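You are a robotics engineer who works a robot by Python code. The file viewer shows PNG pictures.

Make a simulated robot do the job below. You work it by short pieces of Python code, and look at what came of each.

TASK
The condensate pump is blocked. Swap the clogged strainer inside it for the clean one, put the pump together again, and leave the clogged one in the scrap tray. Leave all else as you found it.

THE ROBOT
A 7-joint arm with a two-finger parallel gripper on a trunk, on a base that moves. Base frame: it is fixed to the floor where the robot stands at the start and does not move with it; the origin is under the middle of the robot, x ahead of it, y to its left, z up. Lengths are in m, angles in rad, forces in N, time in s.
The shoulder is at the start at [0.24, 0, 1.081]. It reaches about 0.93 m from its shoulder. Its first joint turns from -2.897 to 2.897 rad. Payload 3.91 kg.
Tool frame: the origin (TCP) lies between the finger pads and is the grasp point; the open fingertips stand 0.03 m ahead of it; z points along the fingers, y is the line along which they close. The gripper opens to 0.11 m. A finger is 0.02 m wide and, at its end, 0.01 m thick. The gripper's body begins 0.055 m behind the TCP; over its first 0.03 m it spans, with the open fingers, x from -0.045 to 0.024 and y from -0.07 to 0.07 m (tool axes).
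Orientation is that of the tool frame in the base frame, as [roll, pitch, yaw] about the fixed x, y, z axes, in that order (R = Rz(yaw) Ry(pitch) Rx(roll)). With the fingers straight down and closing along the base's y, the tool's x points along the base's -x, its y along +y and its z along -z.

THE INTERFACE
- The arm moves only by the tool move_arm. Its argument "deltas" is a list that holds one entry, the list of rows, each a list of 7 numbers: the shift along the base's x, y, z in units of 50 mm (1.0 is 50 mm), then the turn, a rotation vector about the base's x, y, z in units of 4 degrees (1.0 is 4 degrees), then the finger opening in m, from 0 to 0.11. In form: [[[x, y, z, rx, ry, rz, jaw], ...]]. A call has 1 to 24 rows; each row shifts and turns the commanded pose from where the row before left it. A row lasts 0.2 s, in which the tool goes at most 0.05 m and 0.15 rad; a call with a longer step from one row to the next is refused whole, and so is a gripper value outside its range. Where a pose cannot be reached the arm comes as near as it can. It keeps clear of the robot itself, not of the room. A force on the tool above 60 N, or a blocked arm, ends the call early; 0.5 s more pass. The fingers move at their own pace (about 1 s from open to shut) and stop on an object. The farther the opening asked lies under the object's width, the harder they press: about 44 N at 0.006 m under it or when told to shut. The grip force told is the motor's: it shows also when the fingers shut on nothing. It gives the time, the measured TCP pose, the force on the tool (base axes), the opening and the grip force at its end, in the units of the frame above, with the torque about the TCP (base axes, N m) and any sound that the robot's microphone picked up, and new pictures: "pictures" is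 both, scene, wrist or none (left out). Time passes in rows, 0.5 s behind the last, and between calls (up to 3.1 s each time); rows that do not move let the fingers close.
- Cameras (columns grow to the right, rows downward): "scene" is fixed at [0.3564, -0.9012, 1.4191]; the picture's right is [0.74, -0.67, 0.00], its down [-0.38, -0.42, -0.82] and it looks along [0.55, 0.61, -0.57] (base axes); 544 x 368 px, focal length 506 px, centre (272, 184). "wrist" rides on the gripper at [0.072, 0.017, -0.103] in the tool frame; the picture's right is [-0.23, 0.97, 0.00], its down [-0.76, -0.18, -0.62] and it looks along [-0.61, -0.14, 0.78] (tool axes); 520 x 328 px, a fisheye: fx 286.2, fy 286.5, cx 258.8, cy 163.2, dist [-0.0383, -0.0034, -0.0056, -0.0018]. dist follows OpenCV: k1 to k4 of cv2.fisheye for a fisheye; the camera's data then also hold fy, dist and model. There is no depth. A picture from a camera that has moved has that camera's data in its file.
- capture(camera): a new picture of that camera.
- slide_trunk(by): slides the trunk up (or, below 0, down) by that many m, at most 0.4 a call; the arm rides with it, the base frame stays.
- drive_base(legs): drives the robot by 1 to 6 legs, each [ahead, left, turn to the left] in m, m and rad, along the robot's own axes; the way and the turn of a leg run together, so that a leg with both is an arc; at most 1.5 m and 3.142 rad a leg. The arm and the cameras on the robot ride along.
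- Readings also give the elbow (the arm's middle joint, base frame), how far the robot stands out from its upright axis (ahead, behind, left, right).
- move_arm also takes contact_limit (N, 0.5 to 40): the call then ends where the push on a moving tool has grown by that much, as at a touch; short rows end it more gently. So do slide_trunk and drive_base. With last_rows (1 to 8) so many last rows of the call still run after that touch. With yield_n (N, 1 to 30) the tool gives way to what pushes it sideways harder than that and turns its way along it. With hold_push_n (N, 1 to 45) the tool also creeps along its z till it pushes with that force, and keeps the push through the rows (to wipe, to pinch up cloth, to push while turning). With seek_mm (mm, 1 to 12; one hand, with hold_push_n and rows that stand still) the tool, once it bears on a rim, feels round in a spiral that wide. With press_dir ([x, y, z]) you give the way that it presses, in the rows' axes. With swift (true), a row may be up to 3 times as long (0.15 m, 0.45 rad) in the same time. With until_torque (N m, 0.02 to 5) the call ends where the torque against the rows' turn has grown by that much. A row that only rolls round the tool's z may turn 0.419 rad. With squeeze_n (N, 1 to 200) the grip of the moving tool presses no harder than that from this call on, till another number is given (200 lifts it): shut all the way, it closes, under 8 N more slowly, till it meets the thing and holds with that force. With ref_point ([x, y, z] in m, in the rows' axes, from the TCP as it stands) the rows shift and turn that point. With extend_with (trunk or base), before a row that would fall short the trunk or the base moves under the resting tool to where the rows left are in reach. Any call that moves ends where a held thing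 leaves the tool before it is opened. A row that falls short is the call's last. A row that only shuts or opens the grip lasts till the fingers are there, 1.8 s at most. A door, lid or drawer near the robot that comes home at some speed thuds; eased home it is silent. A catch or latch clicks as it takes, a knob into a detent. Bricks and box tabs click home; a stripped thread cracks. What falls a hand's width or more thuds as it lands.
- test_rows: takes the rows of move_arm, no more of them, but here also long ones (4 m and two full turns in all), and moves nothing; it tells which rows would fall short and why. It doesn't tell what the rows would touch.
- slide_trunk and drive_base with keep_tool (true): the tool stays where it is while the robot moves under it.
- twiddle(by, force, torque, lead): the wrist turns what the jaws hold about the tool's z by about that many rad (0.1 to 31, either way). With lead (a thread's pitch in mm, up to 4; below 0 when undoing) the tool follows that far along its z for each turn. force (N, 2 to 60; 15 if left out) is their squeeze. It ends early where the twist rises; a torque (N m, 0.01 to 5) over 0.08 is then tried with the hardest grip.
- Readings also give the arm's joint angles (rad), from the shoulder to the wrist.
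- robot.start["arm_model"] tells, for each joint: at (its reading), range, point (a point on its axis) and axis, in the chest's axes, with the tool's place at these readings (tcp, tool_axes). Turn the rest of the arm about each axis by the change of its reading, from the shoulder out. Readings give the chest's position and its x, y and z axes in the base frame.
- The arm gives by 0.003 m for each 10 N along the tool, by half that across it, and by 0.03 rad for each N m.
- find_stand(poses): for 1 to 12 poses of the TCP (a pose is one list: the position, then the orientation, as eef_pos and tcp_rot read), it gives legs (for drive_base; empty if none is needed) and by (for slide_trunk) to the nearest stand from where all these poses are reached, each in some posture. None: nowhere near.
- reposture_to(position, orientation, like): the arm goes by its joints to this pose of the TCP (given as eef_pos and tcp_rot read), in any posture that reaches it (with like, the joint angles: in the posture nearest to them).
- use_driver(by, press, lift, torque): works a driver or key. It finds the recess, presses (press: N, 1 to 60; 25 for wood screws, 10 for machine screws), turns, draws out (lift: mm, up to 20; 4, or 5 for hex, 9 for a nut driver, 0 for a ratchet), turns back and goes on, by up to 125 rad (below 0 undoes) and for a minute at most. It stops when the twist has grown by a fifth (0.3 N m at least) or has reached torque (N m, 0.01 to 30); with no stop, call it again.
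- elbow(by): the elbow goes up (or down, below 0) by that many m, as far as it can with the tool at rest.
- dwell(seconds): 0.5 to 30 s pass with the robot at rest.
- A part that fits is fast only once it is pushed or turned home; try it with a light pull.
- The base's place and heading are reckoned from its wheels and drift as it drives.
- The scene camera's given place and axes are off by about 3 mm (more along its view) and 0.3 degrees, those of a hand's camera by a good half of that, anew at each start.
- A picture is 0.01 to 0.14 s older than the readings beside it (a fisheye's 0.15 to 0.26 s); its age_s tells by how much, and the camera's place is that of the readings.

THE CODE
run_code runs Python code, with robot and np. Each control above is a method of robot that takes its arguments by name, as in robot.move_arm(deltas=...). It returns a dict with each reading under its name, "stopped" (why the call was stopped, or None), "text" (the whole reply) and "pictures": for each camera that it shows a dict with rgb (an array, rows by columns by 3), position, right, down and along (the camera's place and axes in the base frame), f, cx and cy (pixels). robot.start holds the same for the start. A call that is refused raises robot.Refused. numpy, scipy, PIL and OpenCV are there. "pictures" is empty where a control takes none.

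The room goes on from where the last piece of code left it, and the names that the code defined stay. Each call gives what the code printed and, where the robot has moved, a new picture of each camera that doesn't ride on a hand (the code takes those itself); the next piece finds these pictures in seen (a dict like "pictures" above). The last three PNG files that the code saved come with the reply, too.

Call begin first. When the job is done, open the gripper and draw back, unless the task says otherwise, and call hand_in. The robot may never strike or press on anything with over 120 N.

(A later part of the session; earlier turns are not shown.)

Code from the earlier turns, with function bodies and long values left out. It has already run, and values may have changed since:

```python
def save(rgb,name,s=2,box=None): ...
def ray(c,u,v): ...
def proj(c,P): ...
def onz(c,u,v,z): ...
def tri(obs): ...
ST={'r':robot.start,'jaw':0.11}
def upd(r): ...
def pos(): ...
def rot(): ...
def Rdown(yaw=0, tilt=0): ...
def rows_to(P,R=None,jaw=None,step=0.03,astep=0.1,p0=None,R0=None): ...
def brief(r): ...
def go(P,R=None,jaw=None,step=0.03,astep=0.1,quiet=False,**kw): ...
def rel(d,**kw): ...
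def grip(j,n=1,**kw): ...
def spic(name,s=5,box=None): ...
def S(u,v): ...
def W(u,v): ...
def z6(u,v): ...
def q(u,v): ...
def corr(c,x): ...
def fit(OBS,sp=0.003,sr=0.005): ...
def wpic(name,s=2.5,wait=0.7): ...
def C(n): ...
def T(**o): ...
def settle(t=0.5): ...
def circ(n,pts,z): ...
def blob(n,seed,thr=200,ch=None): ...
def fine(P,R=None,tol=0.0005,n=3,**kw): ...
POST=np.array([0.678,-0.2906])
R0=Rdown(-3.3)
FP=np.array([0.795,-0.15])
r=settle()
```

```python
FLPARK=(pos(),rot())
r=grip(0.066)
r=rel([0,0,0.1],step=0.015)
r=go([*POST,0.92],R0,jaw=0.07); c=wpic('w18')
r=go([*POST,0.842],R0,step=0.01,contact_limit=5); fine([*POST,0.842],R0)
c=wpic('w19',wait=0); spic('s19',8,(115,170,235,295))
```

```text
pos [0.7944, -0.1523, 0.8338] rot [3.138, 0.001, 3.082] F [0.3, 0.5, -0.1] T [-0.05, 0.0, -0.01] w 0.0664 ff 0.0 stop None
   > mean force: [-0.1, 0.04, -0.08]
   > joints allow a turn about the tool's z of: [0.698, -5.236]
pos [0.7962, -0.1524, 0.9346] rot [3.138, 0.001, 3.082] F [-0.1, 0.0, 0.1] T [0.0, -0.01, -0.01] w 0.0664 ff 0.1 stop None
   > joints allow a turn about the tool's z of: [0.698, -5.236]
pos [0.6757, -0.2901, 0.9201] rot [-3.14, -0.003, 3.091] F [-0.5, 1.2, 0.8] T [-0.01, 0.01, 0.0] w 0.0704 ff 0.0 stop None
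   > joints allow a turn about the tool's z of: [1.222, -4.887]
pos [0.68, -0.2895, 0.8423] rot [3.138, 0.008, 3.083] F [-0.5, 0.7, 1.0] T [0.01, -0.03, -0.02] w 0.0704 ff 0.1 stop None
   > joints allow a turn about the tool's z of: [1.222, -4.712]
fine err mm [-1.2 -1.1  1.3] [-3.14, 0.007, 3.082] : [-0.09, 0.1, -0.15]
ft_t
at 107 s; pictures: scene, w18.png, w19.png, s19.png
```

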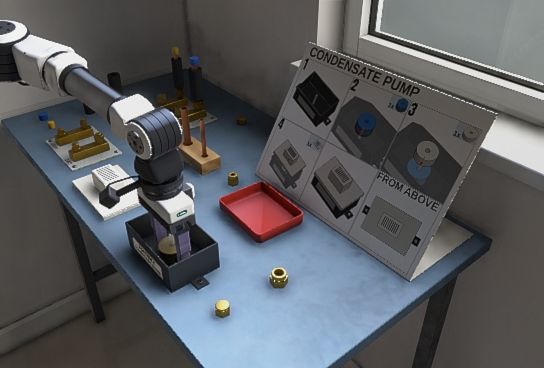

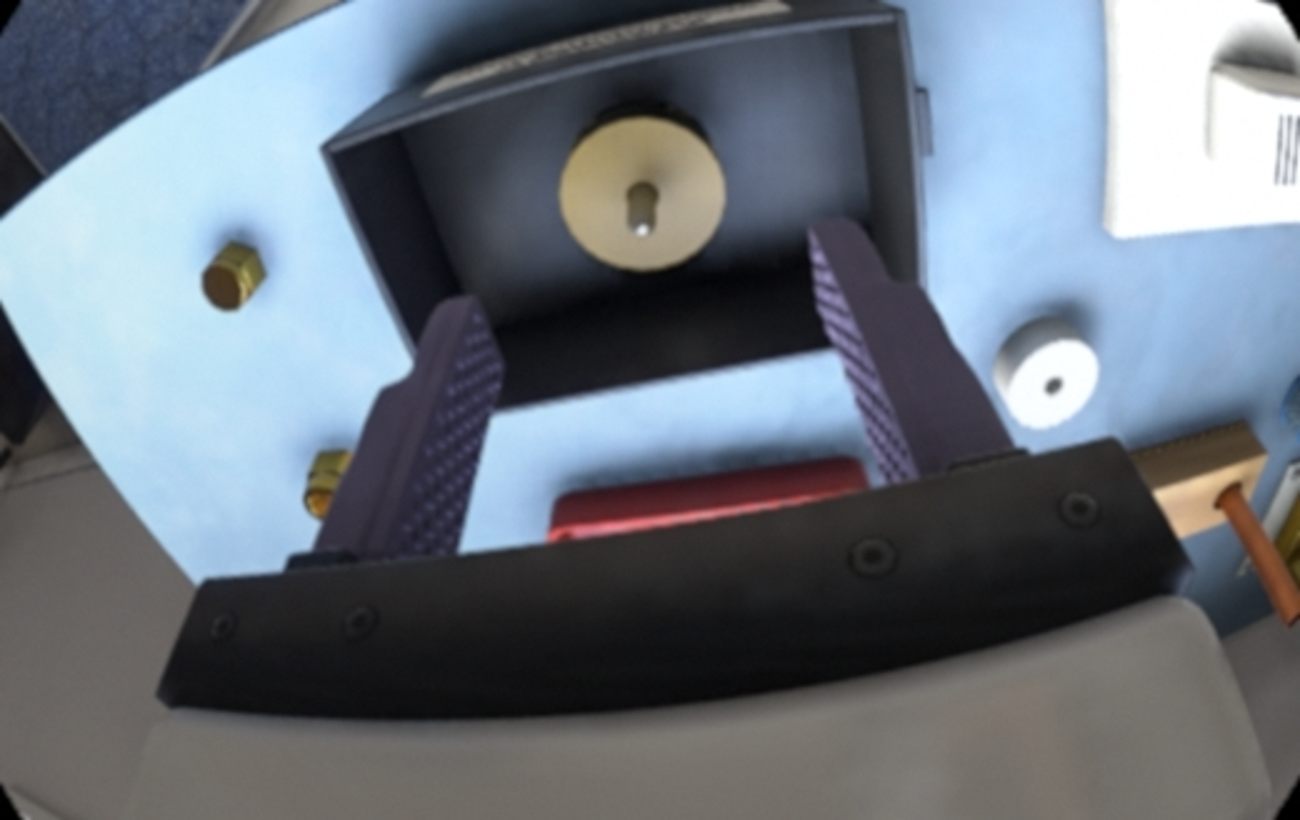

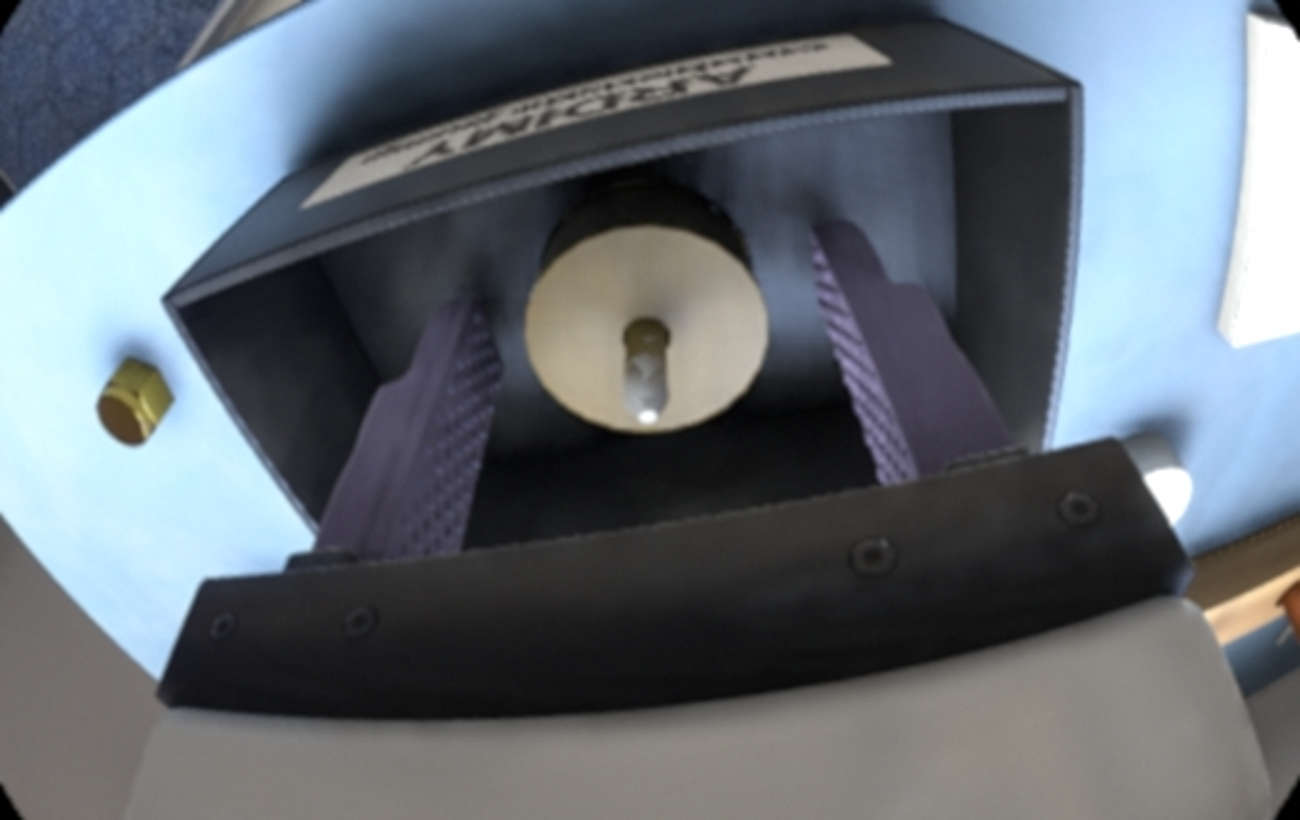

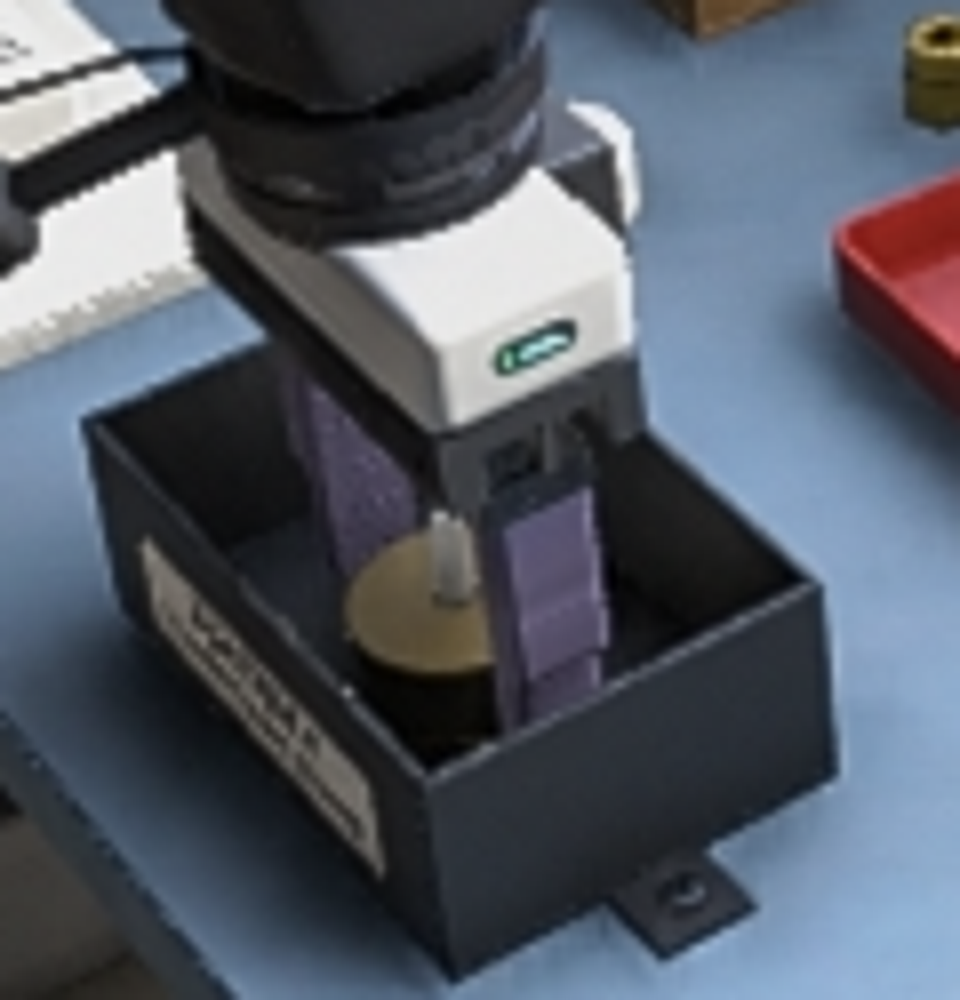

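```python
print('post tip',T(w18=(642,230),w19=(648,416)))
r=grip(0.0,squeeze_n=15); r=settle(); brief(r)
STGRIP=(pos(),rot()); c=wpic('w20',wait=0)
r=rel([0,0,0.03],step=0.002,contact_limit=8); r=settle(); brief(r)
if not r['stopped']:
    r=rel([0,0,0.03],step=0.003,contact_limit=8); r=settle(); brief(r)
c=wpic('w21',wait=0); spic('s21',8,(115,170,235,295))
```

```text
post tip (array([ 0.6749, -0.2907,  0.8589]), array([1., 1.]))
pos [0.6768, -0.2917, 0.8435] rot [-3.14, 0.007, 3.082] F [-0.9, -0.3, -0.1] T [0.0, -0.02, 0.02] w 0.0472 ff 12.3 stop None
   > mean force: [0.05, 0.19, -0.03]
   > joints allow a turn about the tool's z of: [1.222, -4.712]
pos [0.6768, -0.2917, 0.8435] rot [-3.14, 0.007, 3.082] F [0.6, -0.2, -0.7] T [0.0, 0.03, -0.06] w 0.0472 ff 12.0 stop None
   > mean force: [0.08, -0.21, -0.29]
pos [0.6764, -0.2908, 0.8729] rot [-3.14, 0.007, 3.082] F [0.3, 0.2, -0.8] T [0.02, -0.02, -0.01] w 0.0472 ff 12.4 stop None
   > joints allow a turn about the tool's z of: [1.222, -4.887]
pos [0.6765, -0.2911, 0.8732] rot [-3.14, 0.007, 3.082] F [-0.8, -0.4, -0.8] T [0.02, -0.01, -0.01] w 0.0472 ff 11.8 stop None
   > mean force: [0.05, 0.12, -0.09]
pos [0.6748, -0.29, 0.9025] rot [-3.14, 0.007, 3.082] F [-0.4, 0.0, -0.3] T [0.0, 0.0, -0.02] w 0.0472 ff 12.0 stop None
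   > joints allow a turn about the tool's z of: [1.222, -4.887]
pos [0.6747, -0.29, 0.9027] rot [-3.14, 0.007, 3.082] F [-0.8, -0.1, -0.2] T [0.03, -0.01, -0.01] w 0.0472 ff 11.9 stop None
   > mean force: [0.02, 0.04, -0.2]
at 117 s; pictures: scene, w20.png, w21.png, s21.png
```

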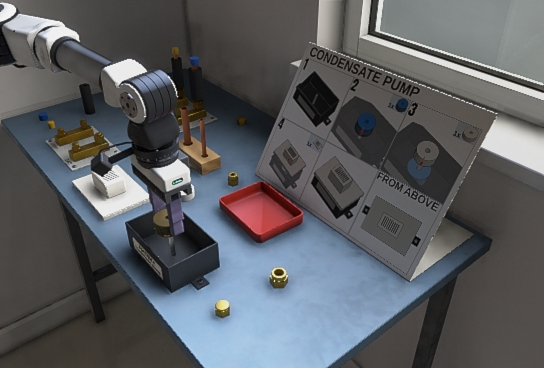

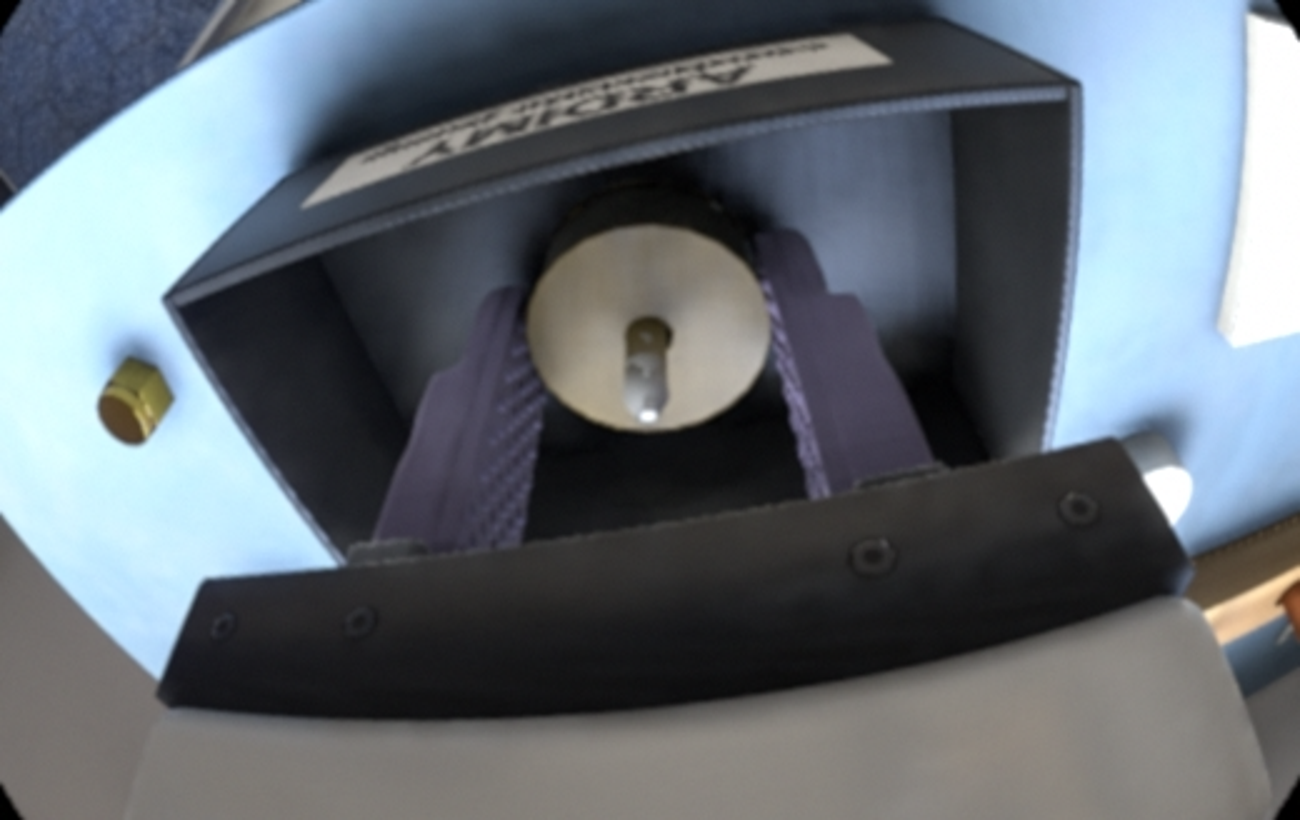

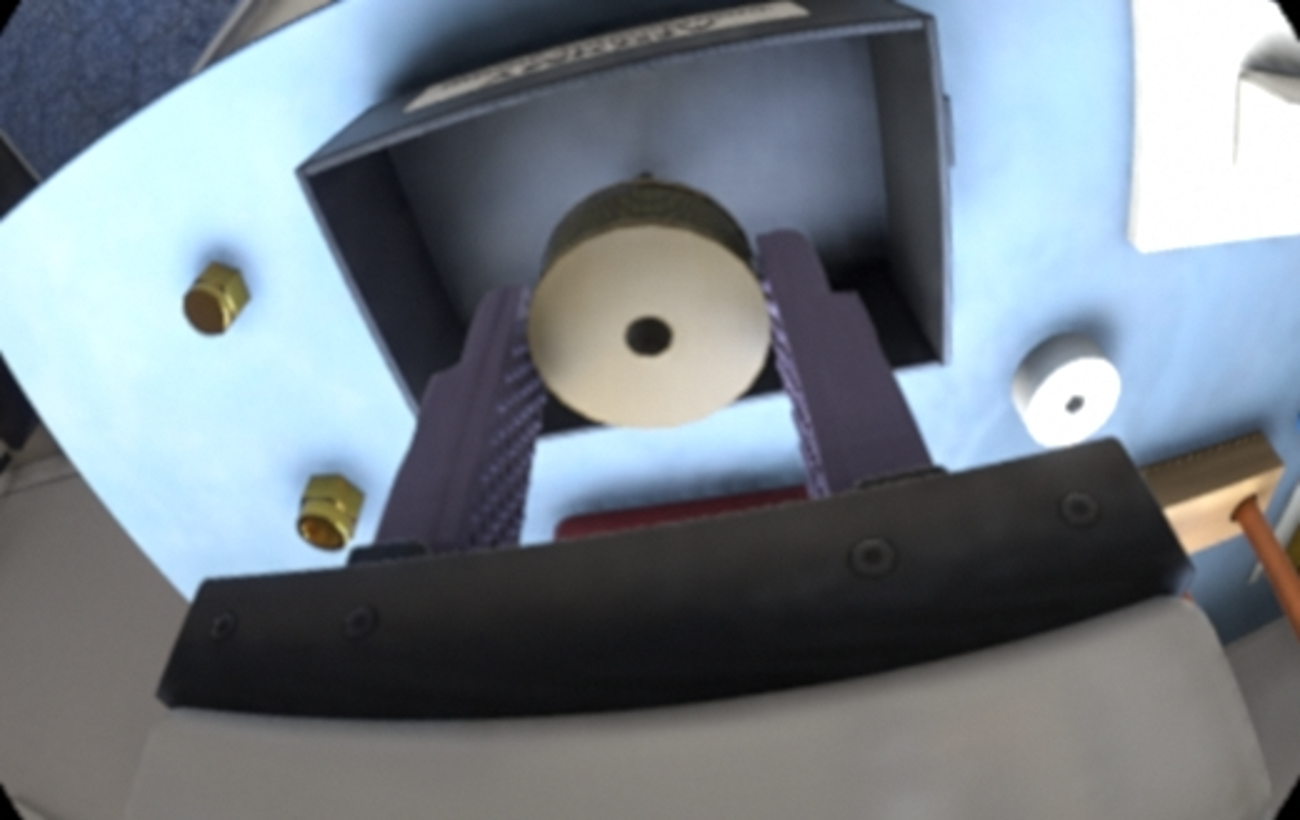

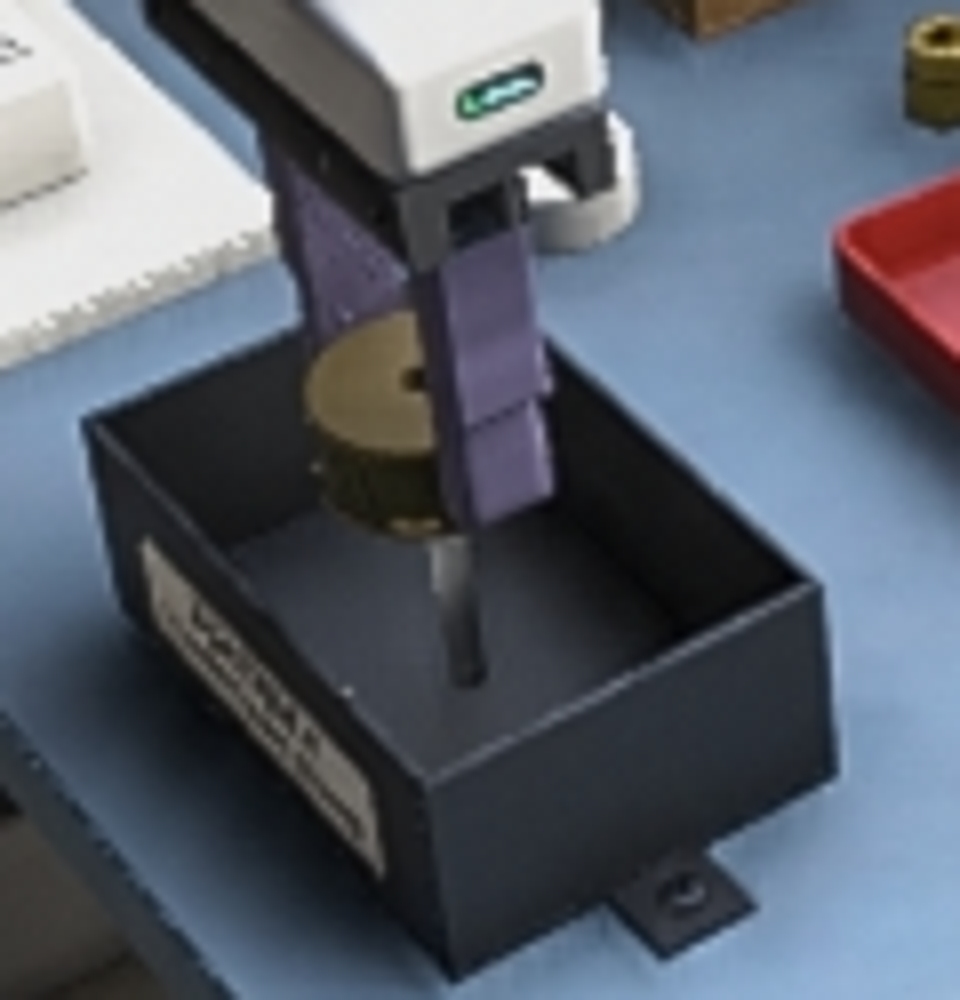

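```python
for n,uv in [('w2',(538,400)),('w2',(822,372)),('w3',(232,88)),('w3',(93,190)),('w3',(214,394)),('w3',(357,338))]: print(onz(C(n),*q(*uv),0.824))
r=rel([0,0,0.03],step=0.015)
r=go([0.865,-0.305,0.92],R0,step=0.02); c=wpic('w22'); spic('s22',6,(180,110,340,260)); print(r['joint angles'])
```

```text
[ 0.8095 -0.3703  0.824 ]
[ 0.8236 -0.2342  0.824 ]
[ 0.8055 -0.3681  0.824 ]
[ 0.9118 -0.3793  0.824 ]
[ 0.9275 -0.2455  0.824 ]
[ 0.8233 -0.2352  0.824 ]
pos [0.6773, -0.292, 0.9309] rot [-3.14, 0.009, 3.082] F [0.5, -0.2, 0.0] T [0.02, -0.02, -0.01] w 0.0472 ff 11.2 stop None
   > joints allow a turn about the tool's z of: [1.222, -4.887]
pos [0.8646, -0.3026, 0.9208] rot [3.141, -0.004, 3.082] F [1.1, 0.2, 0.3] T [-0.03, 0.01, 0.01] w 0.0472 ff 11.3 stop None
   > joints allow a turn about the tool's z of: [0.524, -5.411]
[0.087, 1.67, 1.649, 0.731, 1.442, 1.597, 2.386]
at 121 s; pictures: scene, w22.png, s22.png
```

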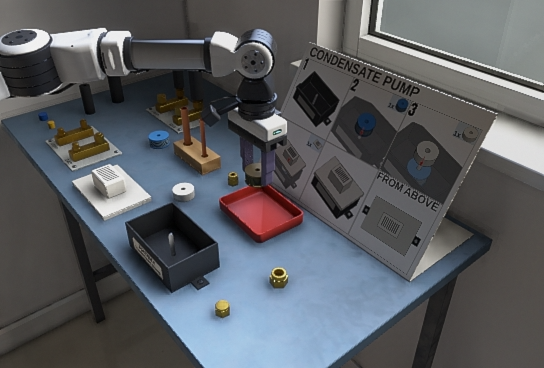

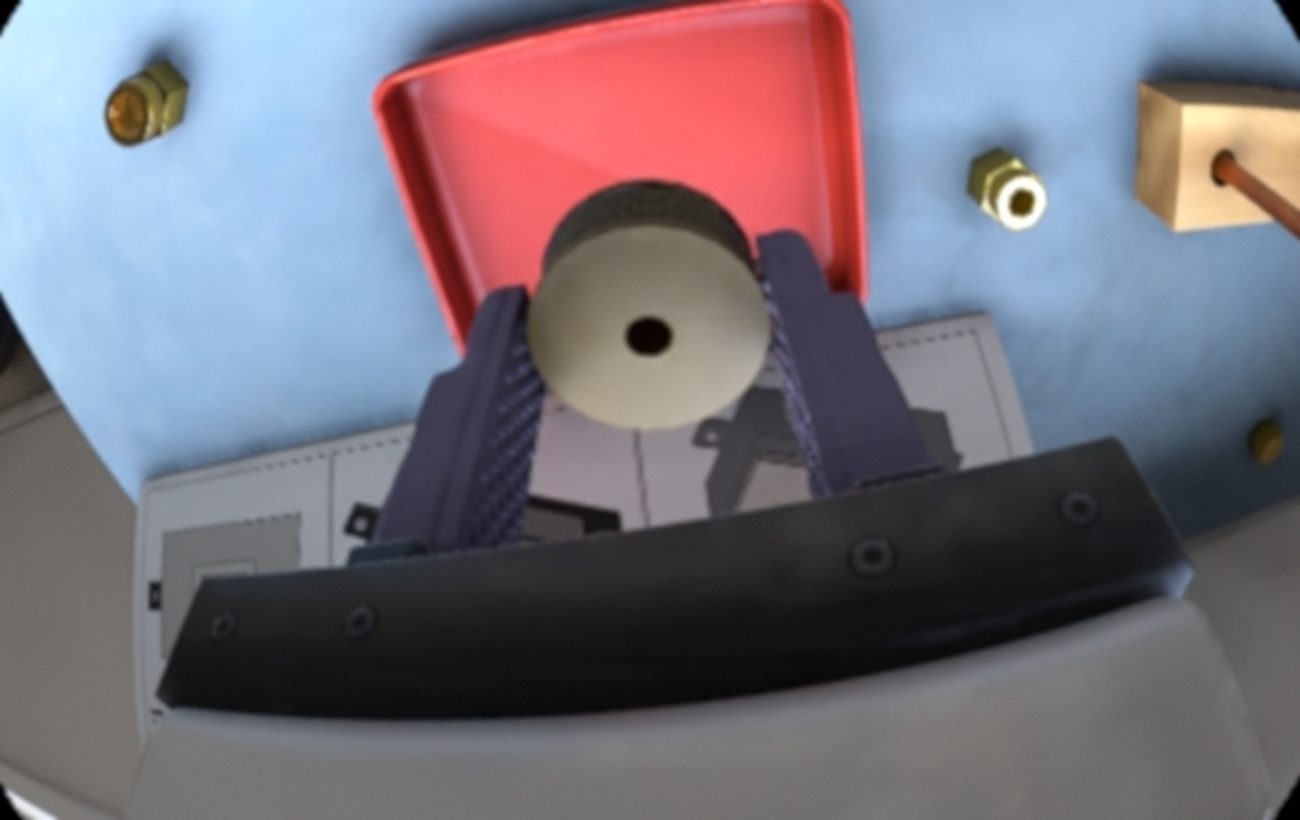

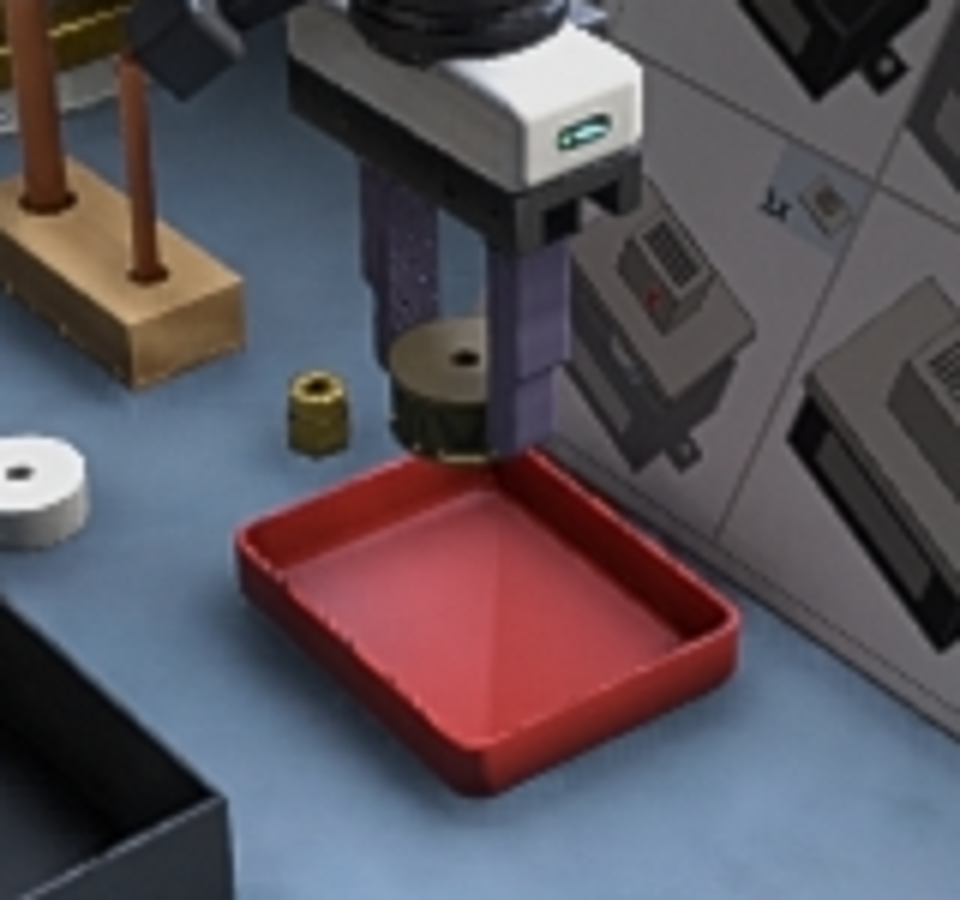

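```python
r=go([0.864,-0.306,0.86],R0,step=0.012,contact_limit=5); settle(); print(r['elbow'])
r=go([0.864,-0.306,0.833],R0,step=0.0015,contact_limit=3); r=settle(); brief(r)
spic('s23',6,(180,130,340,260))
```

```text
pos [0.8634, -0.308, 0.8599] rot [3.14, -0.003, 3.089] F [0.3, 0.3, 0.0] T [0.01, 0.03, 0.04] w 0.0472 ff 12.3 stop None
   > joints allow a turn about the tool's z of: [0.524, -5.411]
[0.5961, -0.0681, 1.0791]
pos [0.8648, -0.3063, 0.8435] rot [-3.137, 0.002, 3.083] F [0.1, -0.1, 1.0] T [0.02, 0.01, 0.02] w 0.0472 ff 12.1 stop stopped in row 15: the force on the tool changed by as much as was asked; the commanded pose now lies on the row's line, as far along as the tool got
   > joints allow a turn about the tool's z of: [0.524, -5.411]
   > stopped in row 15: the force on the tool changed by as much as was asked; the commanded pose now lies on the row's line, as far along as the tool got
pos [0.8648, -0.3063, 0.8435] rot [-3.137, 0.002, 3.083] F [-0.3, 0.2, 0.0] T [-0.01, 0.0, 0.0] w 0.0472 ff 12.1 stop None
   > mean force: [-0.14, -0.12, 0.19]
at 128 s; pictures: scene, s23.png
```

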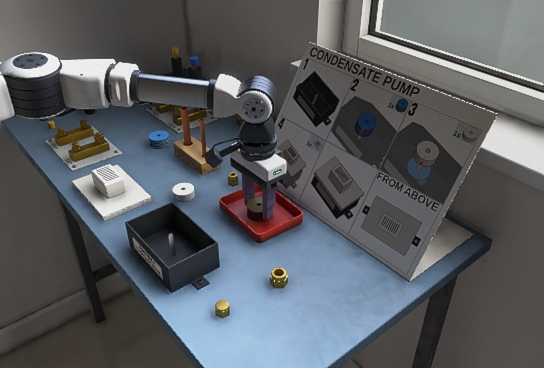

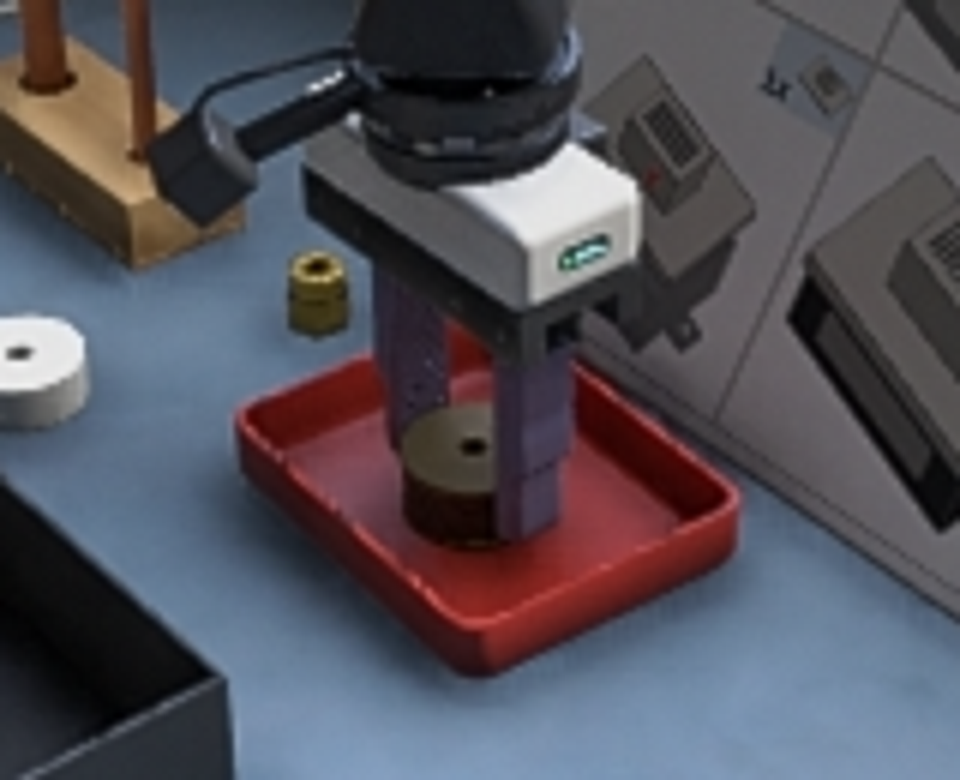

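```python
r=grip(0.068)
r=rel([0,0,0.1],step=0.015)
r=go([0.678,-0.285,0.91],Rdown(85),step=0.025); c=wpic('w24')
r=go([0.64,-0.29,0.91],R0); c=wpic('w25')
r=go([0.678,-0.2906,0.90],R0); c=wpic('w26')
```

```text
pos [0.8648, -0.3063, 0.8435] rot [-3.137, 0.002, 3.083] F [0.2, 0.0, 0.5] T [-0.02, 0.0, 0.01] w 0.0681 ff 0.1 stop None
   > mean force: [0.07, -0.15, -0.44]
   > joints allow a turn about the tool's z of: [0.524, -5.411]
pos [0.8657, -0.3081, 0.9437] rot [-3.137, 0.002, 3.083] F [-0.1, 0.4, 0.2] T [0.02, 0.02, -0.02] w 0.0681 ff 0.1 stop None
   > joints allow a turn about the tool's z of: [0.524, -5.411]
pos [0.6768, -0.2831, 0.9102] rot [3.139, -0.004, -1.654] F [-0.2, 0.0, 1.3] T [-0.01, 0.0, 0.0] w 0.0681 ff 0.0 stop None
   > joints allow a turn about the tool's z of: [2.793, -3.316]
pos [0.641, -0.29, 0.9097] rot [-3.141, -0.002, 3.081] F [-0.3, 0.2, -0.5] T [0.03, -0.01, 0.0] w 0.0681 ff 0.0 stop None
   > joints allow a turn about the tool's z of: [1.222, -4.712]
pos [0.6772, -0.2898, 0.8992] rot [3.137, 0.0, 3.084] F [0.9, 0.3, 0.3] T [0.03, 0.0, -0.01] w 0.0681 ff 0.1 stop None
   > joints allow a turn about the tool's z of: [1.222, -4.887]
at 141 s; pictures: scene, w24.png, w25.png, w26.png
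```

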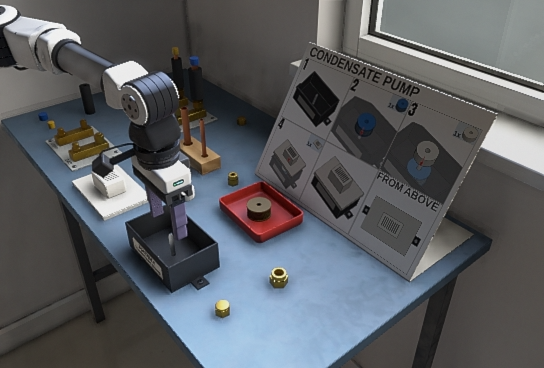

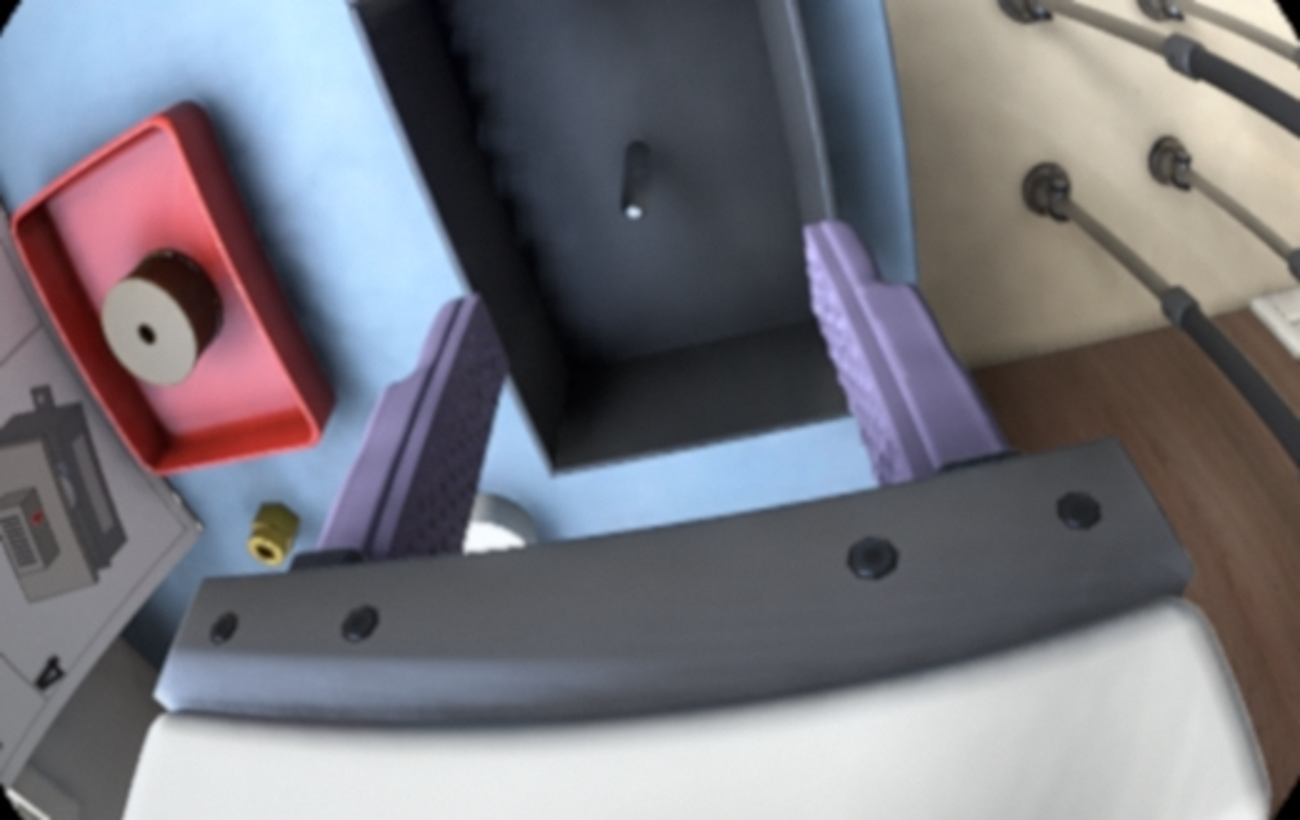

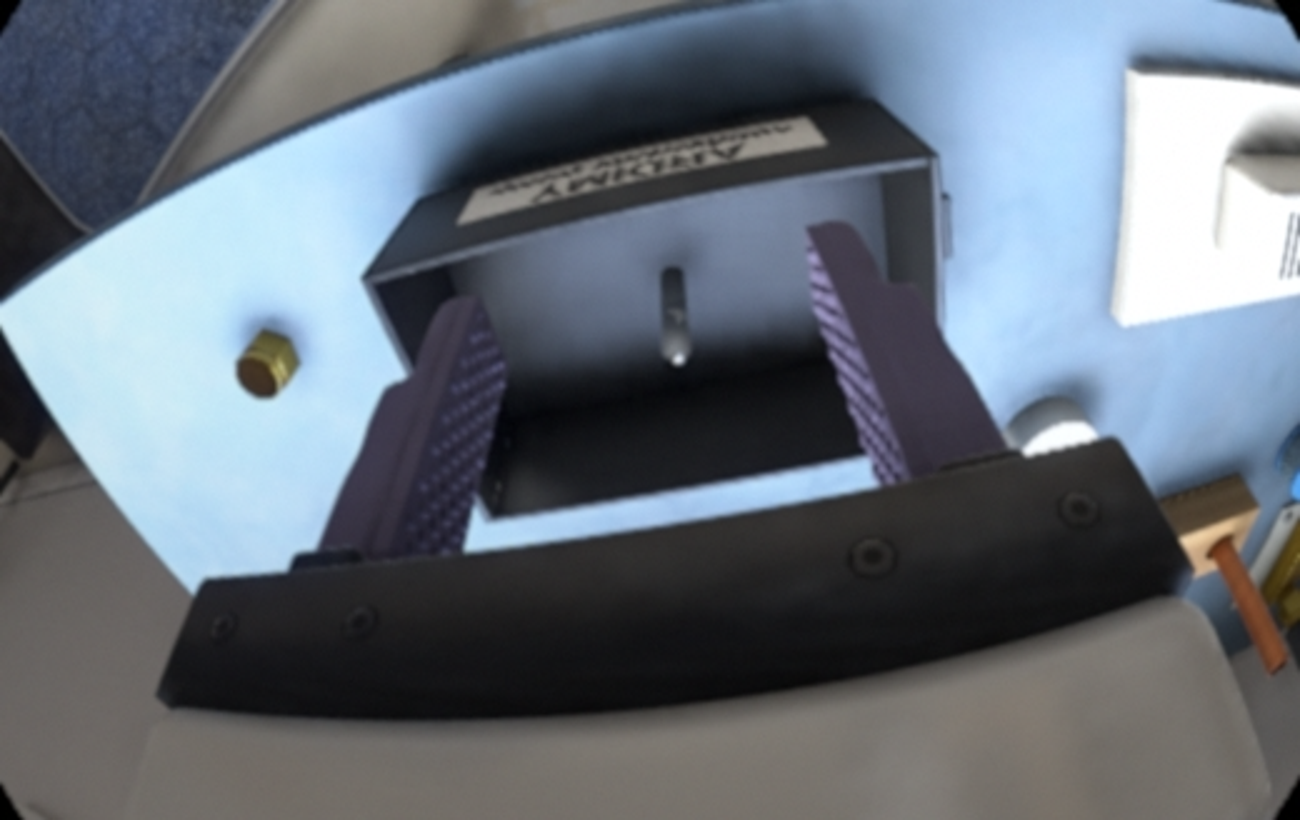

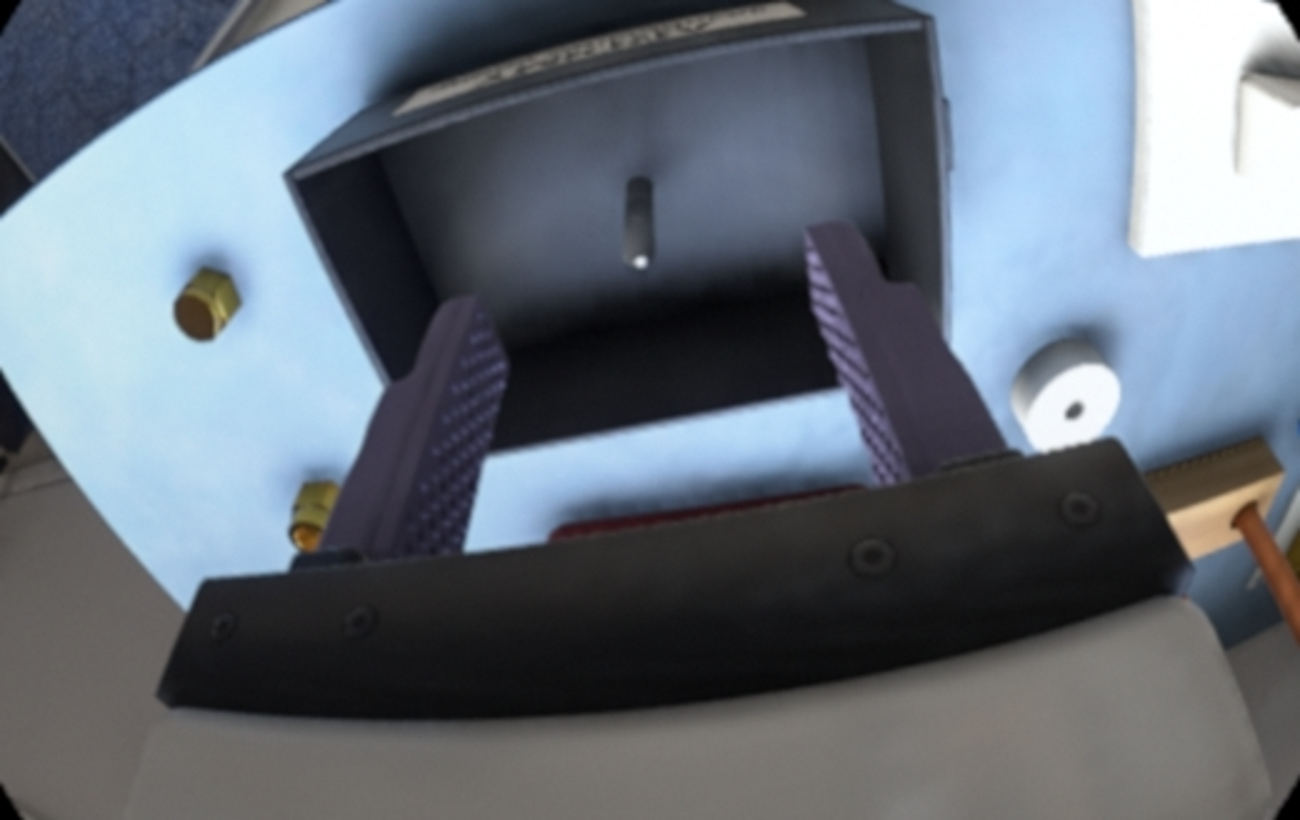

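```python
print('post tip',T(w18=(642,230),w19=(648,416),w24=(634,212),w25=(679,359),w26=(641,262)))
r=go([0.70,-0.25,1.0],R0,quiet=True)
R1=Rdown(10)
r=go([0.80,0.04,0.99],R1)
r=go([0.874,0.0655,0.97],R1); c=wpic('w27'); print(r['joint angles'],r['elbow'])
r=go([0.874,0.0655,0.90],R1,step=0.01,contact_limit=4); c=wpic('w28'); spic('s28',8,(110,40,240,180))
```

```text
post tip (array([ 0.6772, -0.2908,  0.8556]), array([0.8, 1.6, 0.5, 1.3, 0.5]))
pos [0.7986, 0.037, 0.9913] rot [-3.138, 0.002, -2.969] F [0.2, -0.9, -0.5] T [0.02, -0.03, 0.01] w 0.0681 ff 0.1 stop None
   > joints allow a turn about the tool's z of: [0.698, -5.411]
pos [0.8749, 0.0656, 0.9692] rot [3.138, -0.007, -2.968] F [0.6, -0.5, 0.3] T [0.03, 0.01, 0.0] w 0.0681 ff 0.0 stop None
   > joints allow a turn about the tool's z of: [0.524, -5.585]
[-0.674, 1.726, 1.546, 1.129, 1.44, 1.667, 2.505] [0.5406, 0.1944, 1.1378]
pos [0.8737, 0.0653, 0.9014] rot [3.137, -0.003, -2.97] F [0.2, 0.6, -0.1] T [-0.02, -0.03, 0.01] w 0.0681 ff 0.1 stop None
   > joints allow a turn about the tool's z of: [0.524, -5.76]
at 150 s; pictures: scene, w27.png, w28.png, s28.png
```

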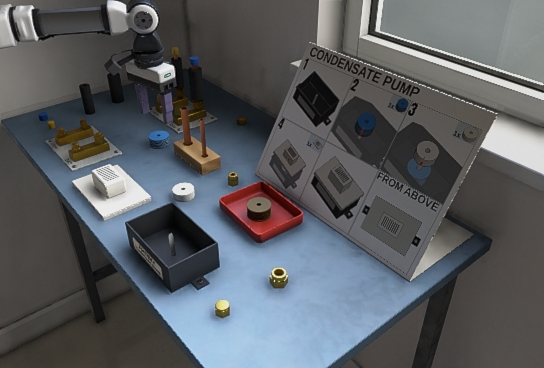

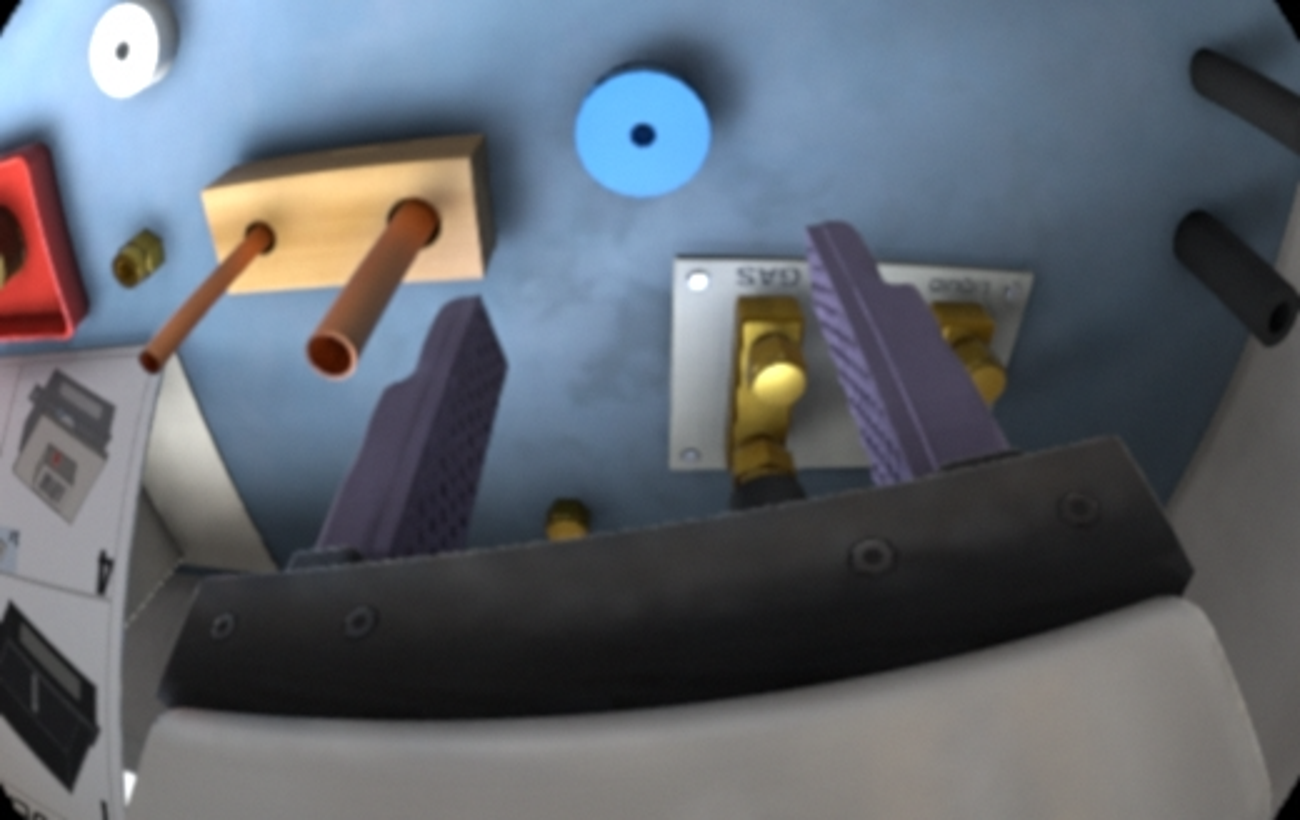

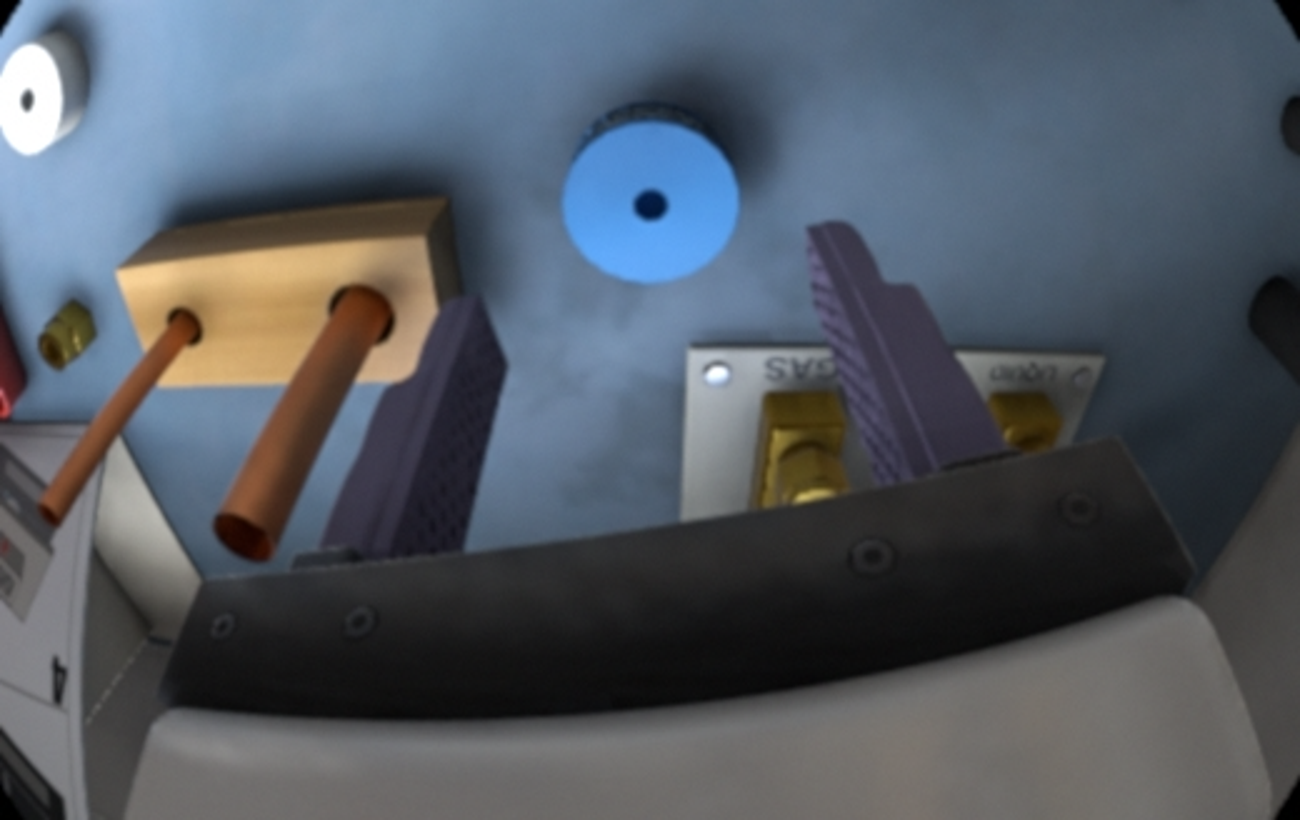

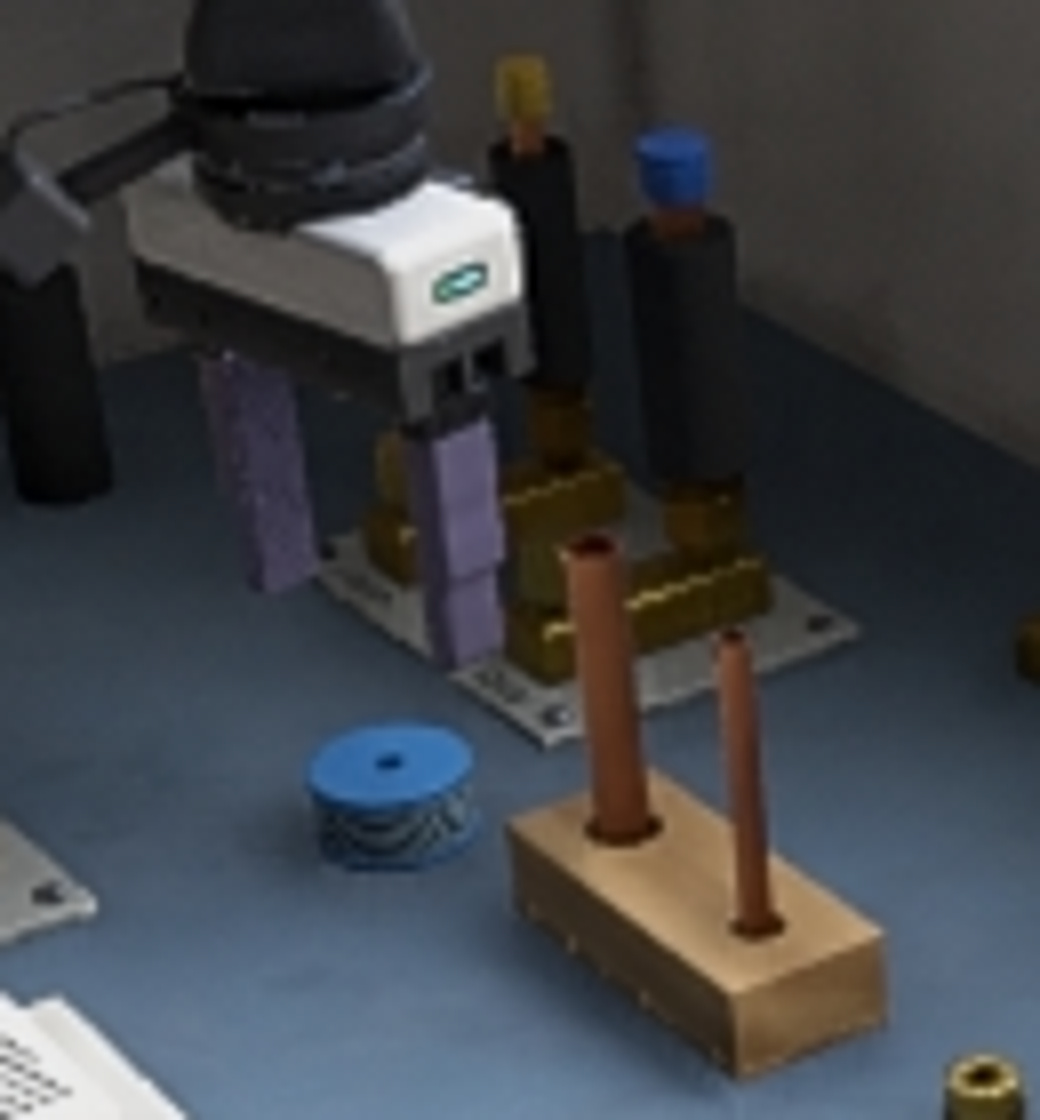

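```python
print('strainer',T(w6=(672,318),w27=(643,134),w28=(651,205)), onz(C('w28'),*q(651,205),0.8255))
P,e=T(w6=(455,552),w27=(332,355),w28=(245,536)); print('pipe top',P,e)
print('pipe in tool frame',R1.inv().apply(P-np.array([0.874,0.0655,0.84])))
# body corner
c=C('w28')
for uv in [(205,578),(1115,437)]:
    o,d=ray(c,*q(*uv)); o=c['R'].inv().apply(o-c['tcp']); d=c['R'].inv().apply(d)
    print(o+d*(-0.055-o[2])/d[2])
```

```text
strainer (array([0.8731, 0.066 , 0.8259]), array([0.1, 0.2, 0.4])) [0.8729 0.066  0.8255]
pipe top [ 0.8979 -0.0231  0.9188] [1.2 1.1 1.1]
pipe in tool frame [-0.0081 -0.0914 -0.0788]
[ 0.0185 -0.0607 -0.055 ]
[ 0.0179  0.0576 -0.055 ]
at 150 s; pictures: none, as the robot has not moved
```

```python
r=go([0.873,0.066,0.8405],R1,step=0.008,contact_limit=3); fine([0.873,0.066,0.8405],R1,tol=0.001,n=2)
c=wpic('w29',wait=0); spic('s29',8,(110,60,240,180))
```

```text
pos [0.8736, 0.0654, 0.8403] rot [-3.139, 0.002, -2.961] F [-0.1, -0.2, 0.8] T [0.01, -0.02, 0.03] w 0.0681 ff 0.1 stop None
   > joints allow a turn about the tool's z of: [0.524, -5.411]
fine err mm [ 0.7 -0.4 -0.6] [-3.139, 0.002, -2.961] : [0.17, -0.47, -0.32]
ft_
at 154 s; pictures: scene, w29.png, s29.png
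```

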